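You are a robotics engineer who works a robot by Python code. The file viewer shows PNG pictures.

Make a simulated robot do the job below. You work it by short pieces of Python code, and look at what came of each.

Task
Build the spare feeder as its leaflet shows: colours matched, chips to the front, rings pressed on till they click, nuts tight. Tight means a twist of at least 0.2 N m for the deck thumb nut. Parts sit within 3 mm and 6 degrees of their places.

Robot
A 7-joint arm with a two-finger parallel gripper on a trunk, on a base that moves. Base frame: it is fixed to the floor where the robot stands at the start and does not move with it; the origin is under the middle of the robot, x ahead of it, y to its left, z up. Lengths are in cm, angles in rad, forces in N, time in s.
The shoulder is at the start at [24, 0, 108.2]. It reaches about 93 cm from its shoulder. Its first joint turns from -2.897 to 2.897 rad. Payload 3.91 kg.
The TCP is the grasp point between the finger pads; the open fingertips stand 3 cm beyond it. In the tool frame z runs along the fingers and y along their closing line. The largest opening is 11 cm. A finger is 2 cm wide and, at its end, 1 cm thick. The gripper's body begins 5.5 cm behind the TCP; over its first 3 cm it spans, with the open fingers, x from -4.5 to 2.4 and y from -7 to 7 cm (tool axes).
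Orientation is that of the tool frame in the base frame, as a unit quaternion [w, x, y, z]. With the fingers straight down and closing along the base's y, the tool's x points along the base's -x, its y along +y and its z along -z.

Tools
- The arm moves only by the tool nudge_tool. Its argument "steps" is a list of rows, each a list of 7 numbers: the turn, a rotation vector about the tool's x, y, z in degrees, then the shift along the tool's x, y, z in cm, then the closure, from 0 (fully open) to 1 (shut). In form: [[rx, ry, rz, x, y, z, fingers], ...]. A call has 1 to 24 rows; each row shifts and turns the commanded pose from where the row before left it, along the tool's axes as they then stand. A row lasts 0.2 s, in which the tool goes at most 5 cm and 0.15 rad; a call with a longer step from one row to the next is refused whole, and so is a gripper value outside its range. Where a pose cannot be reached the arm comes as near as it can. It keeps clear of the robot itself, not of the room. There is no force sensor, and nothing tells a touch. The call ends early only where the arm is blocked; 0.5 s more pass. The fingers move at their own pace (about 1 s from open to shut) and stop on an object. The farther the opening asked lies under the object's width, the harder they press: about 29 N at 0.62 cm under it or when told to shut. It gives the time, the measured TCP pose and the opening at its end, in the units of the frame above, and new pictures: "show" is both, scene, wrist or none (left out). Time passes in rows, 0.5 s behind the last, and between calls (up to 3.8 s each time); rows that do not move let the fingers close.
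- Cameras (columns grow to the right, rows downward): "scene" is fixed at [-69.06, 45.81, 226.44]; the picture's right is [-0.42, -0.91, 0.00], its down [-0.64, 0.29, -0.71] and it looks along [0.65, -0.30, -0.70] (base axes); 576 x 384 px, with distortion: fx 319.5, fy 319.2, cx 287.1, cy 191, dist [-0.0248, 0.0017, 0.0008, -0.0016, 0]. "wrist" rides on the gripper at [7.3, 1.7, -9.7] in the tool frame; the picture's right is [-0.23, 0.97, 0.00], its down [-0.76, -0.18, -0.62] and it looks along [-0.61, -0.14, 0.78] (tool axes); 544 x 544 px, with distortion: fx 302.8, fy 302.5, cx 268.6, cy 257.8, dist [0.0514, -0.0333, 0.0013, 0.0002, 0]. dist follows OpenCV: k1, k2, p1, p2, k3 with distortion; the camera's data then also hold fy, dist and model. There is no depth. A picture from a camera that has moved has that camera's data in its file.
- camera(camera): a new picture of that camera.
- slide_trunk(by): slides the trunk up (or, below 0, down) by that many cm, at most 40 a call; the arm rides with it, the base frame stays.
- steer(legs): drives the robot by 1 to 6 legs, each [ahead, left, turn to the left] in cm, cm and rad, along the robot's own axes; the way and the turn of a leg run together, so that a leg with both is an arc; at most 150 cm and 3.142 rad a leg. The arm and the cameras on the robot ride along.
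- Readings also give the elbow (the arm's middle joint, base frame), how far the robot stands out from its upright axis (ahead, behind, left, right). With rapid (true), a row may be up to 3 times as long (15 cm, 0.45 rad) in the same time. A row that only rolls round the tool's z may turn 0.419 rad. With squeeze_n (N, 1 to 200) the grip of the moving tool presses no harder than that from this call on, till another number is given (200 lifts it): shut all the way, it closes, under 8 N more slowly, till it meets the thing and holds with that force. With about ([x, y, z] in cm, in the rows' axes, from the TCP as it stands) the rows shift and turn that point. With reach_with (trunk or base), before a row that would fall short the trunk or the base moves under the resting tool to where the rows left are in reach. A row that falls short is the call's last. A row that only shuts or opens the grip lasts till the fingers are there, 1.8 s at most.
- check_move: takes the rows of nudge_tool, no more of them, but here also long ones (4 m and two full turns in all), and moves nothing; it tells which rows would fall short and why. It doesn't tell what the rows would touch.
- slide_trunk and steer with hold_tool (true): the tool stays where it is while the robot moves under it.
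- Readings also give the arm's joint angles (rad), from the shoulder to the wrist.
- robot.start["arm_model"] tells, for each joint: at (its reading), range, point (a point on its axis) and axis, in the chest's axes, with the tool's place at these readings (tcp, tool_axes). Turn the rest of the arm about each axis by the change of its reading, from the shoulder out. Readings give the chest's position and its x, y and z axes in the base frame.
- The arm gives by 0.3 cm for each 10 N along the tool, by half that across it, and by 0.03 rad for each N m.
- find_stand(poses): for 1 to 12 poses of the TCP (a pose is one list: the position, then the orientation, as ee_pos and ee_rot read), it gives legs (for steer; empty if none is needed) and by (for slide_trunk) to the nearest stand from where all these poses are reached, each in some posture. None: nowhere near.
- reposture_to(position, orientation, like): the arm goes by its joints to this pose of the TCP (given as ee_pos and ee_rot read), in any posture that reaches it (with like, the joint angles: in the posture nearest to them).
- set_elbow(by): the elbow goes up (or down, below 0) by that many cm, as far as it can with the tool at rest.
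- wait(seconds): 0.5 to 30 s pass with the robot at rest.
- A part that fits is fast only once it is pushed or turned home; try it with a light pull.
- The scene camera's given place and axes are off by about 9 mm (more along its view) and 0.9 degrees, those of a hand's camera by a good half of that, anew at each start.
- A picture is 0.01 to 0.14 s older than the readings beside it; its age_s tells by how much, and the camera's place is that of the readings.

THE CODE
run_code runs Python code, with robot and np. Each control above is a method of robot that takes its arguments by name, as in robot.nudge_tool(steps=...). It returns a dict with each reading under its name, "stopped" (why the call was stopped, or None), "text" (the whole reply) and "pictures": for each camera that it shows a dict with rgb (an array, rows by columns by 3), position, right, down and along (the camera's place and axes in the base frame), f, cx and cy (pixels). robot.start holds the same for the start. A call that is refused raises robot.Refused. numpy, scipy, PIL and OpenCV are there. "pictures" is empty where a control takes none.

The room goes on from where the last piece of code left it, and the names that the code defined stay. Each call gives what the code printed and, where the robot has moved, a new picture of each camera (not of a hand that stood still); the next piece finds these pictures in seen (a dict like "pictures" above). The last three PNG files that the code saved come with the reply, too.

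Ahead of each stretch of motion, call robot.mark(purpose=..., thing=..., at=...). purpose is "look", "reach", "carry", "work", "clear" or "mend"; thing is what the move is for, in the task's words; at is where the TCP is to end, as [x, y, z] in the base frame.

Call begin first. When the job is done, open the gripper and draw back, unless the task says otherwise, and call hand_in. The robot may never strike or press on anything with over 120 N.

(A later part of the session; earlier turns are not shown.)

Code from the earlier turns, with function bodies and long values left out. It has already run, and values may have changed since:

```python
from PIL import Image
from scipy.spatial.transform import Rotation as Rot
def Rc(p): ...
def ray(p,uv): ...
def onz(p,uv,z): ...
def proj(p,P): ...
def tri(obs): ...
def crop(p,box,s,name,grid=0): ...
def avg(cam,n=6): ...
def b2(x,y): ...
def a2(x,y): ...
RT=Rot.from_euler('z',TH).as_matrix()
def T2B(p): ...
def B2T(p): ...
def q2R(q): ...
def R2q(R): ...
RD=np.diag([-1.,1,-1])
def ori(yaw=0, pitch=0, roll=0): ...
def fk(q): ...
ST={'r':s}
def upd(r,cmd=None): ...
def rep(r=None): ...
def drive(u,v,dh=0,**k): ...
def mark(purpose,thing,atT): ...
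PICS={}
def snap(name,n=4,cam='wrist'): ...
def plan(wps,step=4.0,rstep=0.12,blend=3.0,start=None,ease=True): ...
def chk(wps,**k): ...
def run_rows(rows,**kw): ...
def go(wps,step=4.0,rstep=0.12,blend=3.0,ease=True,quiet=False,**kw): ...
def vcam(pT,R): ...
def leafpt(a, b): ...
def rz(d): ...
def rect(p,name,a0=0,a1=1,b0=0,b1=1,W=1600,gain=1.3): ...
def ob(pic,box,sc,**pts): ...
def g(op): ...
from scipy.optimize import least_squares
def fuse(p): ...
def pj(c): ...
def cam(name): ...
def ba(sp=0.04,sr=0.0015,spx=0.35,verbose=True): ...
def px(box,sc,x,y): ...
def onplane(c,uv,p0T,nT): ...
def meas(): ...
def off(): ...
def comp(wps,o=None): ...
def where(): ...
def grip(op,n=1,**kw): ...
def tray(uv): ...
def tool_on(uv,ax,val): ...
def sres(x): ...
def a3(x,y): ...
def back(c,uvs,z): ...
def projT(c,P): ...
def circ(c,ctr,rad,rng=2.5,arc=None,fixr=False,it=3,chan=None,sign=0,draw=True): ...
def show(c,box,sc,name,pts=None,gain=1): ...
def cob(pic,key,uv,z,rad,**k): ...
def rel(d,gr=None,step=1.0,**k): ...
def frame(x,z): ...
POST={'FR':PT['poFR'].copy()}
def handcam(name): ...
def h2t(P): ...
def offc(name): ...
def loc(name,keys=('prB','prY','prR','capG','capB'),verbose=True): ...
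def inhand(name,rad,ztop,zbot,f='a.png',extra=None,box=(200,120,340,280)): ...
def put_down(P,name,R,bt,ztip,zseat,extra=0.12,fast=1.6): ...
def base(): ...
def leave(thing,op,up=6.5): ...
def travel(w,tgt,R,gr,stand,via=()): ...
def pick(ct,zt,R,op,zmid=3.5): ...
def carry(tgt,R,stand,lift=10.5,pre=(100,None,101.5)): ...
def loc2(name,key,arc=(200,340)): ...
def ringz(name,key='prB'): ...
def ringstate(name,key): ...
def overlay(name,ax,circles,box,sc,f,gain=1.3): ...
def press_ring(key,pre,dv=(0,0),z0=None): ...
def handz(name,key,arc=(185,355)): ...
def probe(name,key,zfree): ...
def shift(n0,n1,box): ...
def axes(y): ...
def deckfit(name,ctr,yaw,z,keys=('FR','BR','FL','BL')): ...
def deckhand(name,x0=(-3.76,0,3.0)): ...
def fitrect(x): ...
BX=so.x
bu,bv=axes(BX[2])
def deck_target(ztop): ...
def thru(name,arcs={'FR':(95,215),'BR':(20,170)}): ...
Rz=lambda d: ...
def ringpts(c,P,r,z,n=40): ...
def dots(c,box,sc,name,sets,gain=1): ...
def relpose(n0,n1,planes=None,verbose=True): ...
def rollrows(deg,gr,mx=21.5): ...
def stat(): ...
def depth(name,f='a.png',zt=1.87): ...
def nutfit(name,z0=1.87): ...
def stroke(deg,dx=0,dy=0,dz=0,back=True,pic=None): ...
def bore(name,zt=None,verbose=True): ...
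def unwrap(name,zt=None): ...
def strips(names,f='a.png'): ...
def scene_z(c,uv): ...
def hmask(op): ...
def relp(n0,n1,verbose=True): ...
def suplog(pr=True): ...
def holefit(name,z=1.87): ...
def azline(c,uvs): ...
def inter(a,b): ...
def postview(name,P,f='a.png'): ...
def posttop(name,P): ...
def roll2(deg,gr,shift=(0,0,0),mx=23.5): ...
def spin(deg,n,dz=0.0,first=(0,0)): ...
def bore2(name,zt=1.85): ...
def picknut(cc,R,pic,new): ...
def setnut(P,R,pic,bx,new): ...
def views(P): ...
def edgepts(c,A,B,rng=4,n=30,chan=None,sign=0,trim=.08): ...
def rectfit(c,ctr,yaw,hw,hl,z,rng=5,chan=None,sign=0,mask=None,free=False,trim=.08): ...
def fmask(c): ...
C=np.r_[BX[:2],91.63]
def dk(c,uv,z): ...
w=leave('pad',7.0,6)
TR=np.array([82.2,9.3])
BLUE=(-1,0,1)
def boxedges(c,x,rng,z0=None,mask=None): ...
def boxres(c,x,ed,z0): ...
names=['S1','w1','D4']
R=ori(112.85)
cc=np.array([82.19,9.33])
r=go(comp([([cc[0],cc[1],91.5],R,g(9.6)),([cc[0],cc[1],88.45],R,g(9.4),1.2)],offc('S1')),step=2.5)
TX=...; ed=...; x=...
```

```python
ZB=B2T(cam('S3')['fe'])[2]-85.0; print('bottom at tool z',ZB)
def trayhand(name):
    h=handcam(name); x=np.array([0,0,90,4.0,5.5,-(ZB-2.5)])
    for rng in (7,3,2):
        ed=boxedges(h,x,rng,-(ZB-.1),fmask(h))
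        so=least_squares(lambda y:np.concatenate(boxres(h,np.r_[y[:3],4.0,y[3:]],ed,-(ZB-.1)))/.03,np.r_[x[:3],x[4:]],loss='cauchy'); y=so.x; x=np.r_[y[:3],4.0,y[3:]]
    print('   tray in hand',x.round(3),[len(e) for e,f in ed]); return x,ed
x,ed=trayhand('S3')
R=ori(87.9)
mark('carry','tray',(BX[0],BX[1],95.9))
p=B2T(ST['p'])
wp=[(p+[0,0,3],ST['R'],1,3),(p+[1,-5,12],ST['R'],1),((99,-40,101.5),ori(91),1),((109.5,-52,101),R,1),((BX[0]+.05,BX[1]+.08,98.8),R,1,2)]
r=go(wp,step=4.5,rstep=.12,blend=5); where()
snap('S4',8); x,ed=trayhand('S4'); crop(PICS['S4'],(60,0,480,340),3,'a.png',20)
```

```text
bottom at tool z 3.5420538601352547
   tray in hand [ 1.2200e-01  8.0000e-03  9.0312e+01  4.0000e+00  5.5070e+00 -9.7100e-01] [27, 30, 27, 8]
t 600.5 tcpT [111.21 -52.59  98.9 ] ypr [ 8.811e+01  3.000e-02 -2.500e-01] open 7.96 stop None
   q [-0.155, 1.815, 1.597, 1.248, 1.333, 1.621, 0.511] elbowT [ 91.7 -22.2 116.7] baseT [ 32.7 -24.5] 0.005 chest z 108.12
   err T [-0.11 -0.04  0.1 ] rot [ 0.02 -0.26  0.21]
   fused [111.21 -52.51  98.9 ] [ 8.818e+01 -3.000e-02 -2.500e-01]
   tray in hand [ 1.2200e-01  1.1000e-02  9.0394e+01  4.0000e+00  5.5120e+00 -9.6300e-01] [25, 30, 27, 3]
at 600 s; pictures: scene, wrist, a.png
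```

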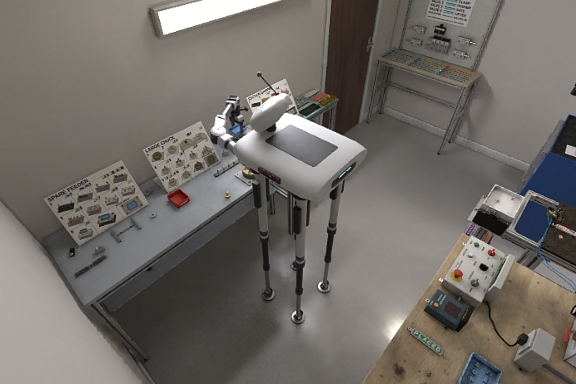

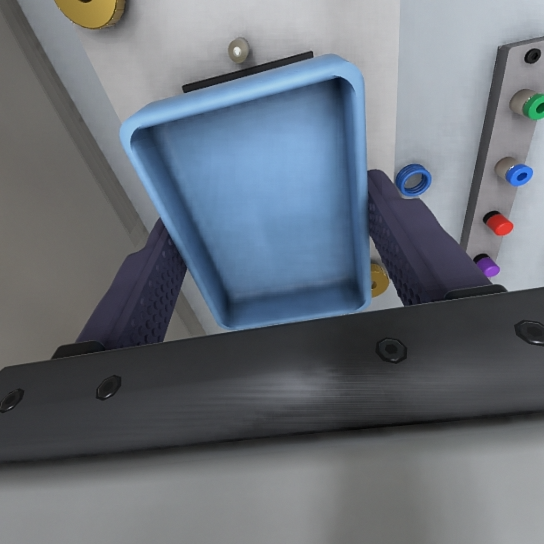

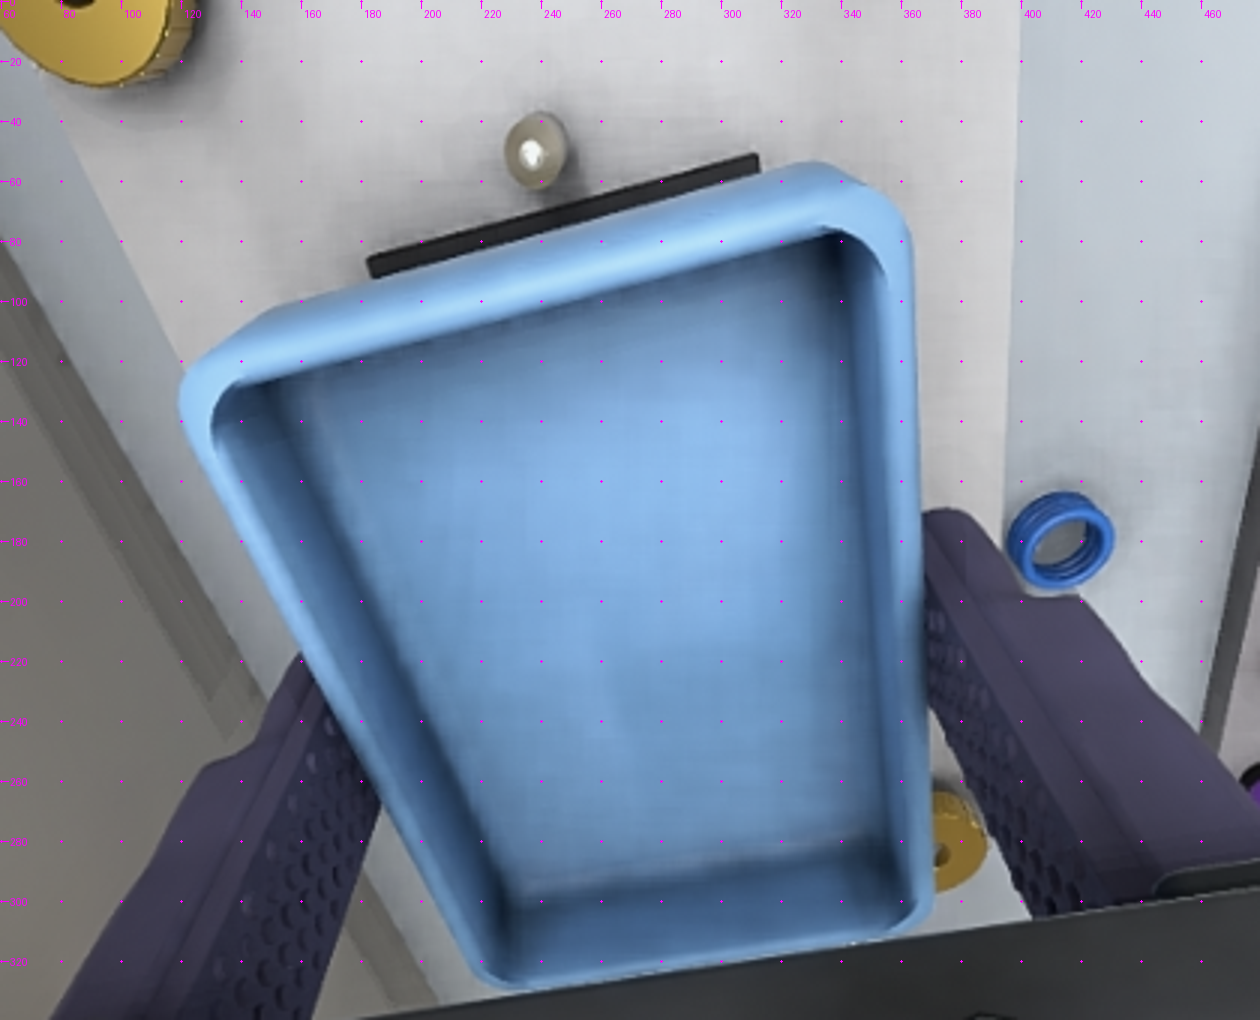

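```python
def deckloc(name):
    c=cam(name); P_=np.r_[BX[:2],93.08]+bu*.05-bv*5.9
    ct,r_,q=circ(c,P_,.4,rng=5,arc=(-10,190),draw=False); d=ct-np.r_[BX[:2],93.08]
    E,w_=edgepts(c,C-5.1*bv-2.7*bu,C-5.1*bv+2.7*bu,rng=3); k=[np.nan,np.nan]
    if len(E)>8: Q=np.array(dk(c,E,91.4)); k=np.polyfit(Q[:,0],Q[:,1],1)
    e=B2T(c['fe']); yaw=Rot.from_matrix(RT.T@c['fR']@RD).as_euler('ZYX',degrees=True)[0]
    print(name,'pin',round(d@bu,3),round(d@bv,3),round(r_,3),q,'fence outer',np.round(k[1],3),'yaw',np.round(BX[2]+np.degrees(k[0]),2),'tcp',np.round([(e-C)@bu,(e-C)@bv,e[2]],3),'hand yaw',round(yaw,2))
    return d@bu,d@bv
for n in ['R4','R5','R6','S4']: deckloc(n)
```

```text
R4 pin 0.057 -5.963 0.426 (118, 0.005) fence outer -5.119 yaw -2.05 tcp [ 5.2000e-02 -4.1000e-02  9.8338e+01] hand yaw 88.31
R5 pin -0.01 -5.955 0.453 (103, 0.01) fence outer -5.083 yaw -2.06 tcp [5.2000e-02 1.8200e-01 9.5088e+01] hand yaw 87.85
R6 pin 0.022 -5.872 0.437 (98, 0.01) fence outer -5.014 yaw -2.03 tcp [9.1000e-02 2.4100e-01 9.4562e+01] hand yaw 87.87
S4 pin -0.092 -5.952 0.424 (116, 0.007) fence outer -5.107 yaw -2.01 tcp [-6.9000e-02  1.1800e-01  9.8901e+01] hand yaw 88.18
at 600 s; pictures: none, as the robot has not moved
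```

```python
R=ori(87.8); o=offc('S4'); tg=np.r_[BX[:2],0]-bu*.055-bv*.015
r=go(comp([((tg[0],tg[1],97.4),R,1,.8),((tg[0],tg[1],96.5),R,1,.35),((tg[0],tg[1],95.8),R,1,.35)],o),blend=0,ease=False); stat()
snap('S5',8); x,ed=trayhand('S5'); deckloc('S5'); crop(PICS['S5'],(60,0,480,340),3,'a.png',20); print(o[0])
```

```text
t 602.1 tcpT [111.24 -52.67  95.93] ypr [87.7   0.28  0.19] open 7.96 stop None
   q [-0.152, 1.777, 1.627, 1.258, 1.36, 1.587, 0.511] elbowT [ 92.  -22.3 115.3] baseT [ 32.7 -24.5] 0.005 chest z 108.12
   err T [-0.09  0.01  0.23] rot [ 0.25 -0.07  0.17]
t 602.1 yaw cmd 87.5 tcp [111.26 -52.68  95.94] dev [-0.07  0.    0.24] rot [ 0.3  -0.15  0.22] open 7.96 q7 0.511 None
   tray in hand [ 1.2500e-01  1.1000e-02  9.0343e+01  4.0000e+00  5.5030e+00 -9.6200e-01] [22, 25, 26, 6]
S5 pin -0.091 -5.951 0.445 (97, 0.007) fence outer -5.05 yaw -2.14 tcp [-9.0000e-03 -5.1000e-02  9.5944e+01] hand yaw 87.74
[ 0.11512936 -0.03976835 -0.10095584]
at 602 s; pictures: scene, wrist, a.png
```

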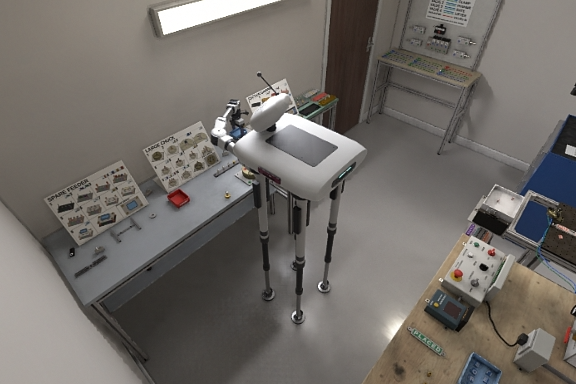

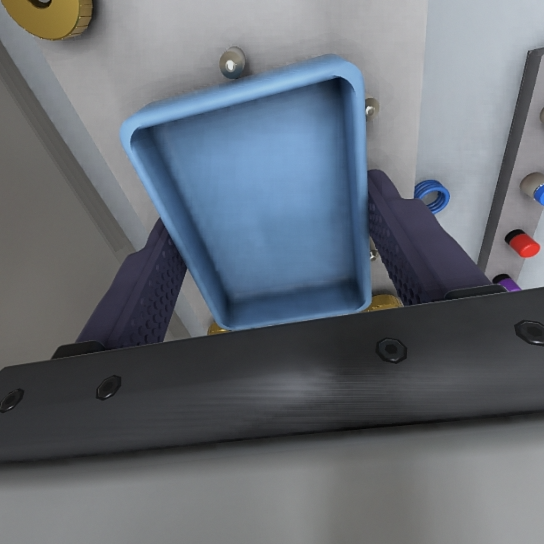

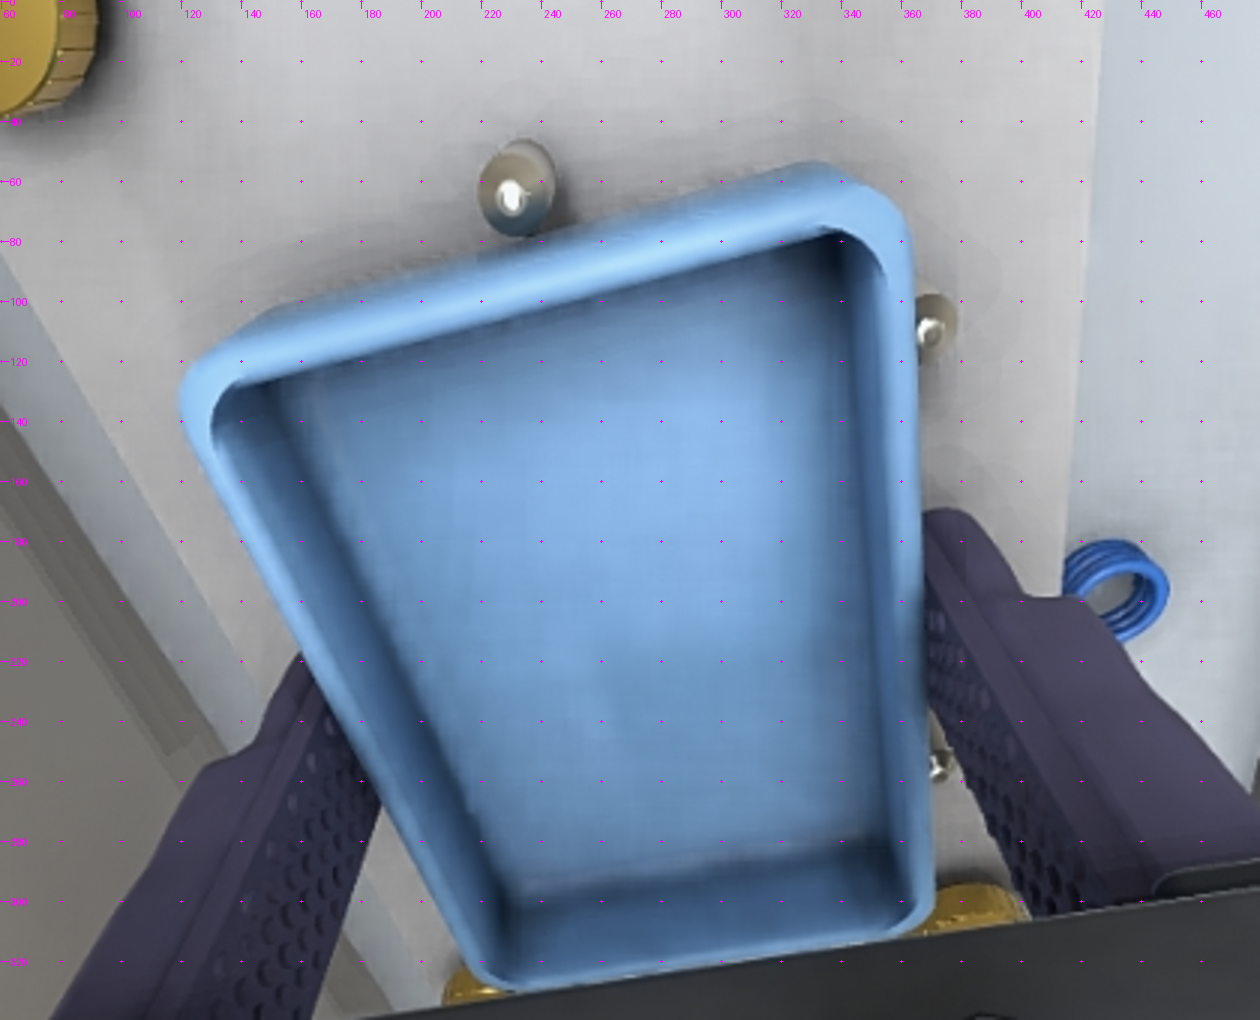

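```python
p=B2T(ST['p']); mark('clear','tray',(99,-52,107)); grip(9.8,squeeze_n=200); snap('S6',6); print('tray moved in picture',shift('S5','S6',(150,60,340,170)),'deck',shift('S5','S6',(0,0,130,60)))
r=go([(p+[0,0,6],ST['R'],g(9.8),3),((104,-52,106),ori(50),0),((99,-52,107),ori(5),0)],step=4.5,rstep=.14,blend=3); where()
snap('S7',10); crop(dict(rgb=PICS['S7']['rgb']*1.15),(130,150,410,350),4.5,'a.png')
crop(dict(rgb=PICS['V2']['rgb']*1.5),(130,235,370,335),5,'b.png'); Image.open('b.png').rotate(180).save('b.png')
```

```text
grip 9.77 t 602.8
tray moved in picture [ 0.37 -0.69] deck [1.42 0.81]
t 606.2 tcpT [ 98.97 -52.04 107.28] ypr [5.23 0.06 0.22] open 10.96 stop None
   q [-0.276, 1.855, 1.328, 1.634, 1.267, 1.787, 1.632] elbowT [ 90.3 -18.1 119. ] baseT [ 32.7 -24.5] 0.005 chest z 108.12
   err T [-0.03 -0.04  0.28] rot [ 0.23 -0.04  0.23]
   fused [ 99.04 -52.04 107.25] [5.18 0.12 0.21]
at 606 s; pictures: scene, wrist, a.png, b.png
```

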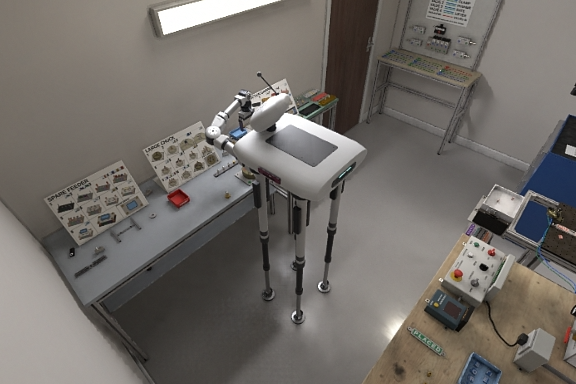

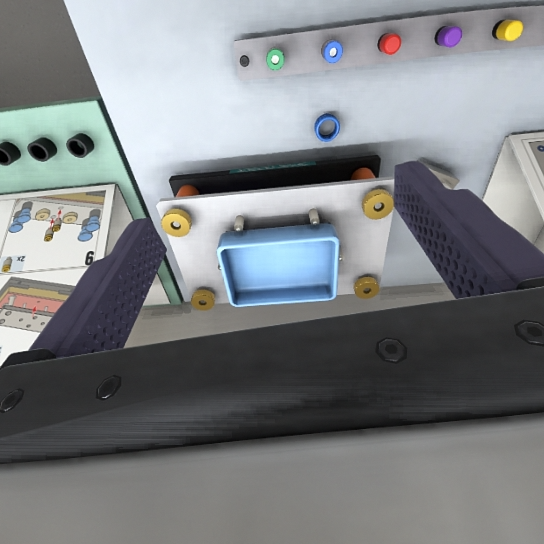

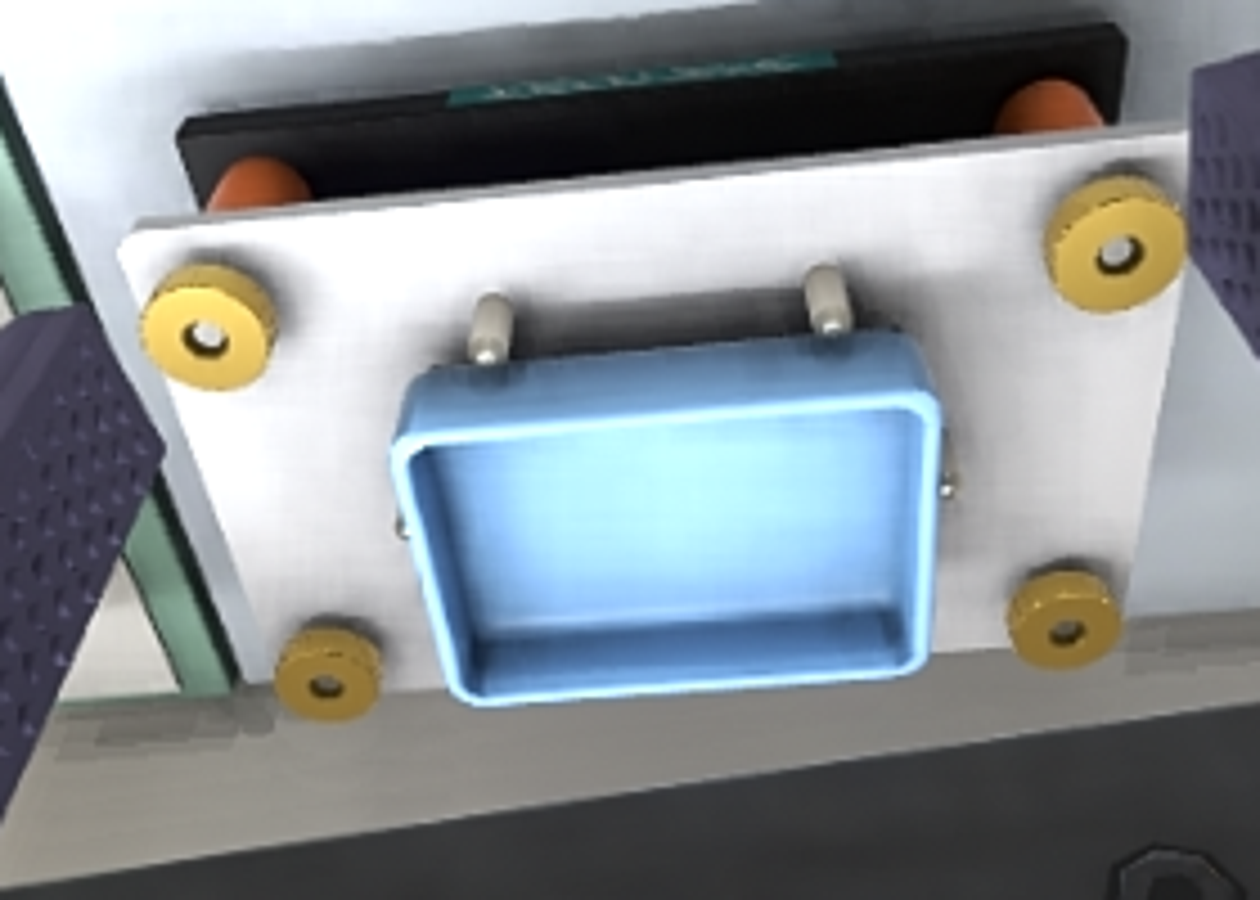

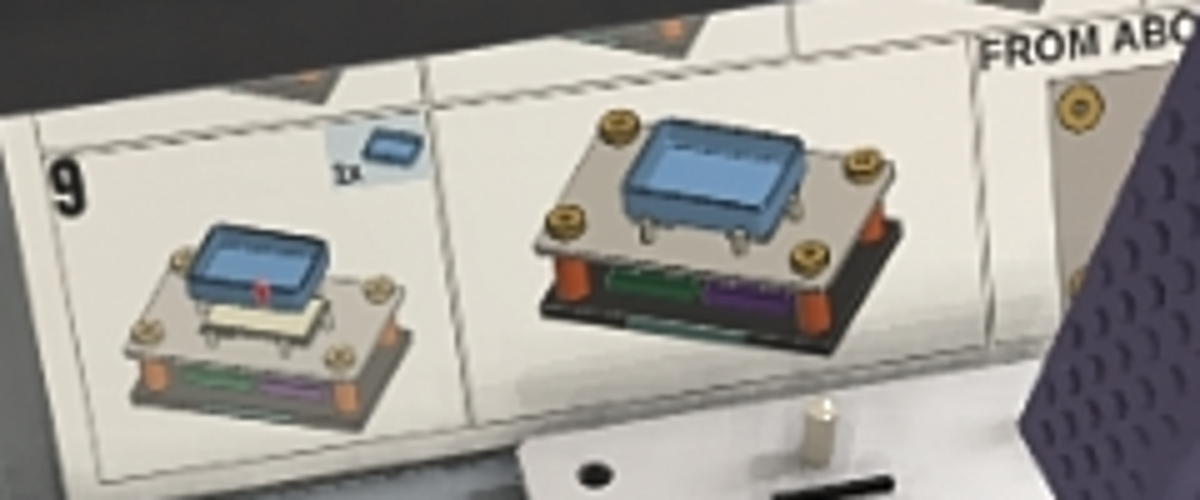

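```python
c=cam('S7'); N={}
for k in POST:
    ct,r_,q=circ(c,np.r_[POST[k][:2],92.78],.455,rng=3,draw=False); c2,r2,q2=circ(c,ct,1.28,rng=2,draw=False); N[k]=c2; print(k,(c2-np.r_[POST[k][:2],92.78]).round(2),round(r2,2),q2[0])
m=np.mean(list(N.values()),0); print('nuts centre',m.round(2))
x=np.array([m[0],m[1],-2,4.0,5.5,94.95])
for rng in (5,3,2):
    ed=boxedges(c,x,rng,92.48)
    so=least_squares(lambda y:np.concatenate(boxres(c,np.r_[y[:3],4.0,5.5,y[3]],ed,92.48))/.03,np.r_[x[:3],x[5]],loss='cauchy'); y=so.x; x=np.r_[y[:3],4.0,5.5,y[3]]
print('tray',x.round(2),[len(e) for e,f in ed])
q=avg('scene',8); a=Image.fromarray(np.clip(q['rgb']*1.2,0,255).astype(np.uint8)).crop((30,70,330,300)).resize((1200,920),Image.BICUBIC); a.save('a.png')
```

```text
FR [0.11 0.01 0.  ] 1.26 87
FL [0.11 0.1  0.  ] 1.27 87
BR [0.08 0.05 0.  ] 1.31 56
BL [0.24 0.1  0.  ] 1.25 84
nuts centre [111.41 -52.57  92.78]
tray [111.4  -52.61  -2.08   4.     5.5   94.96] [30, 30, 27, 30]
at 606 s; pictures: a.png
```

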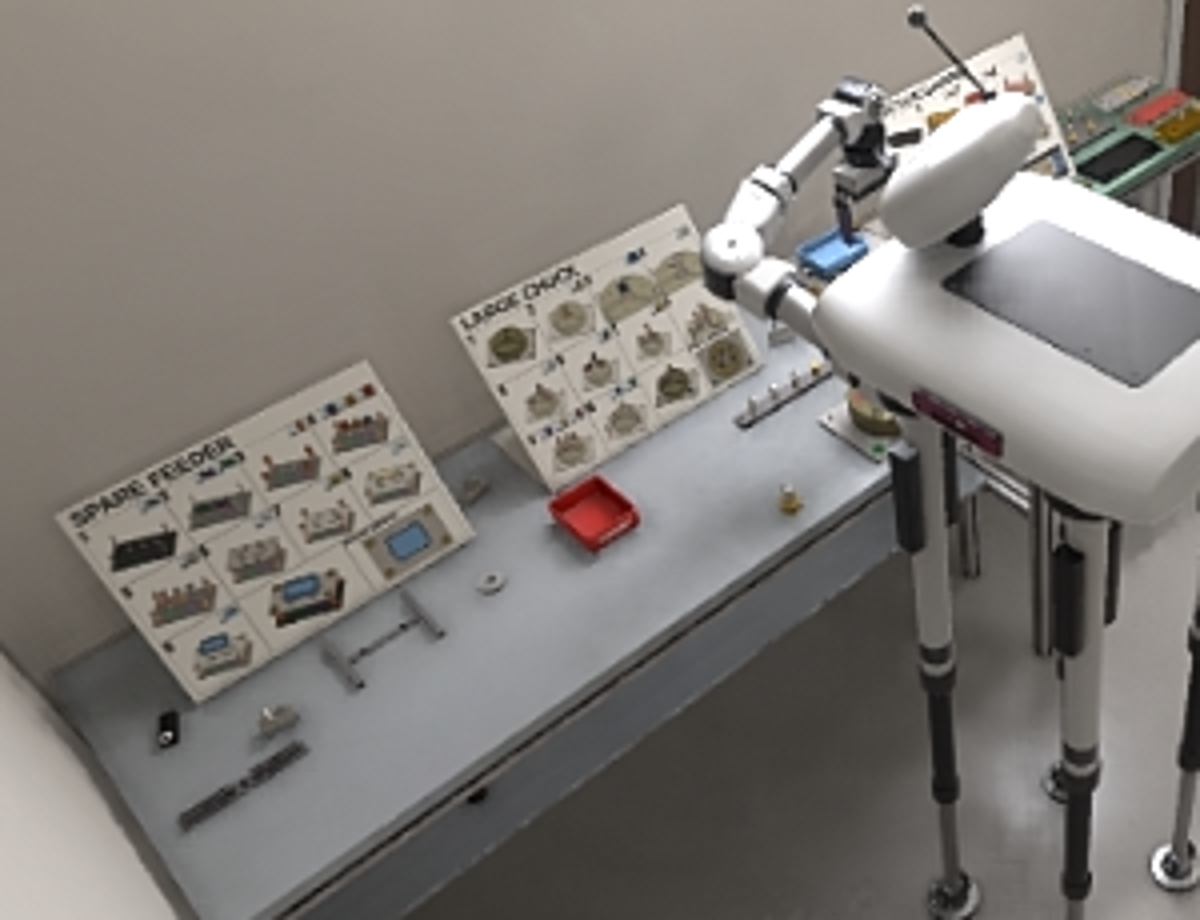

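Request:
hand_in()

```text
Handed in.
```

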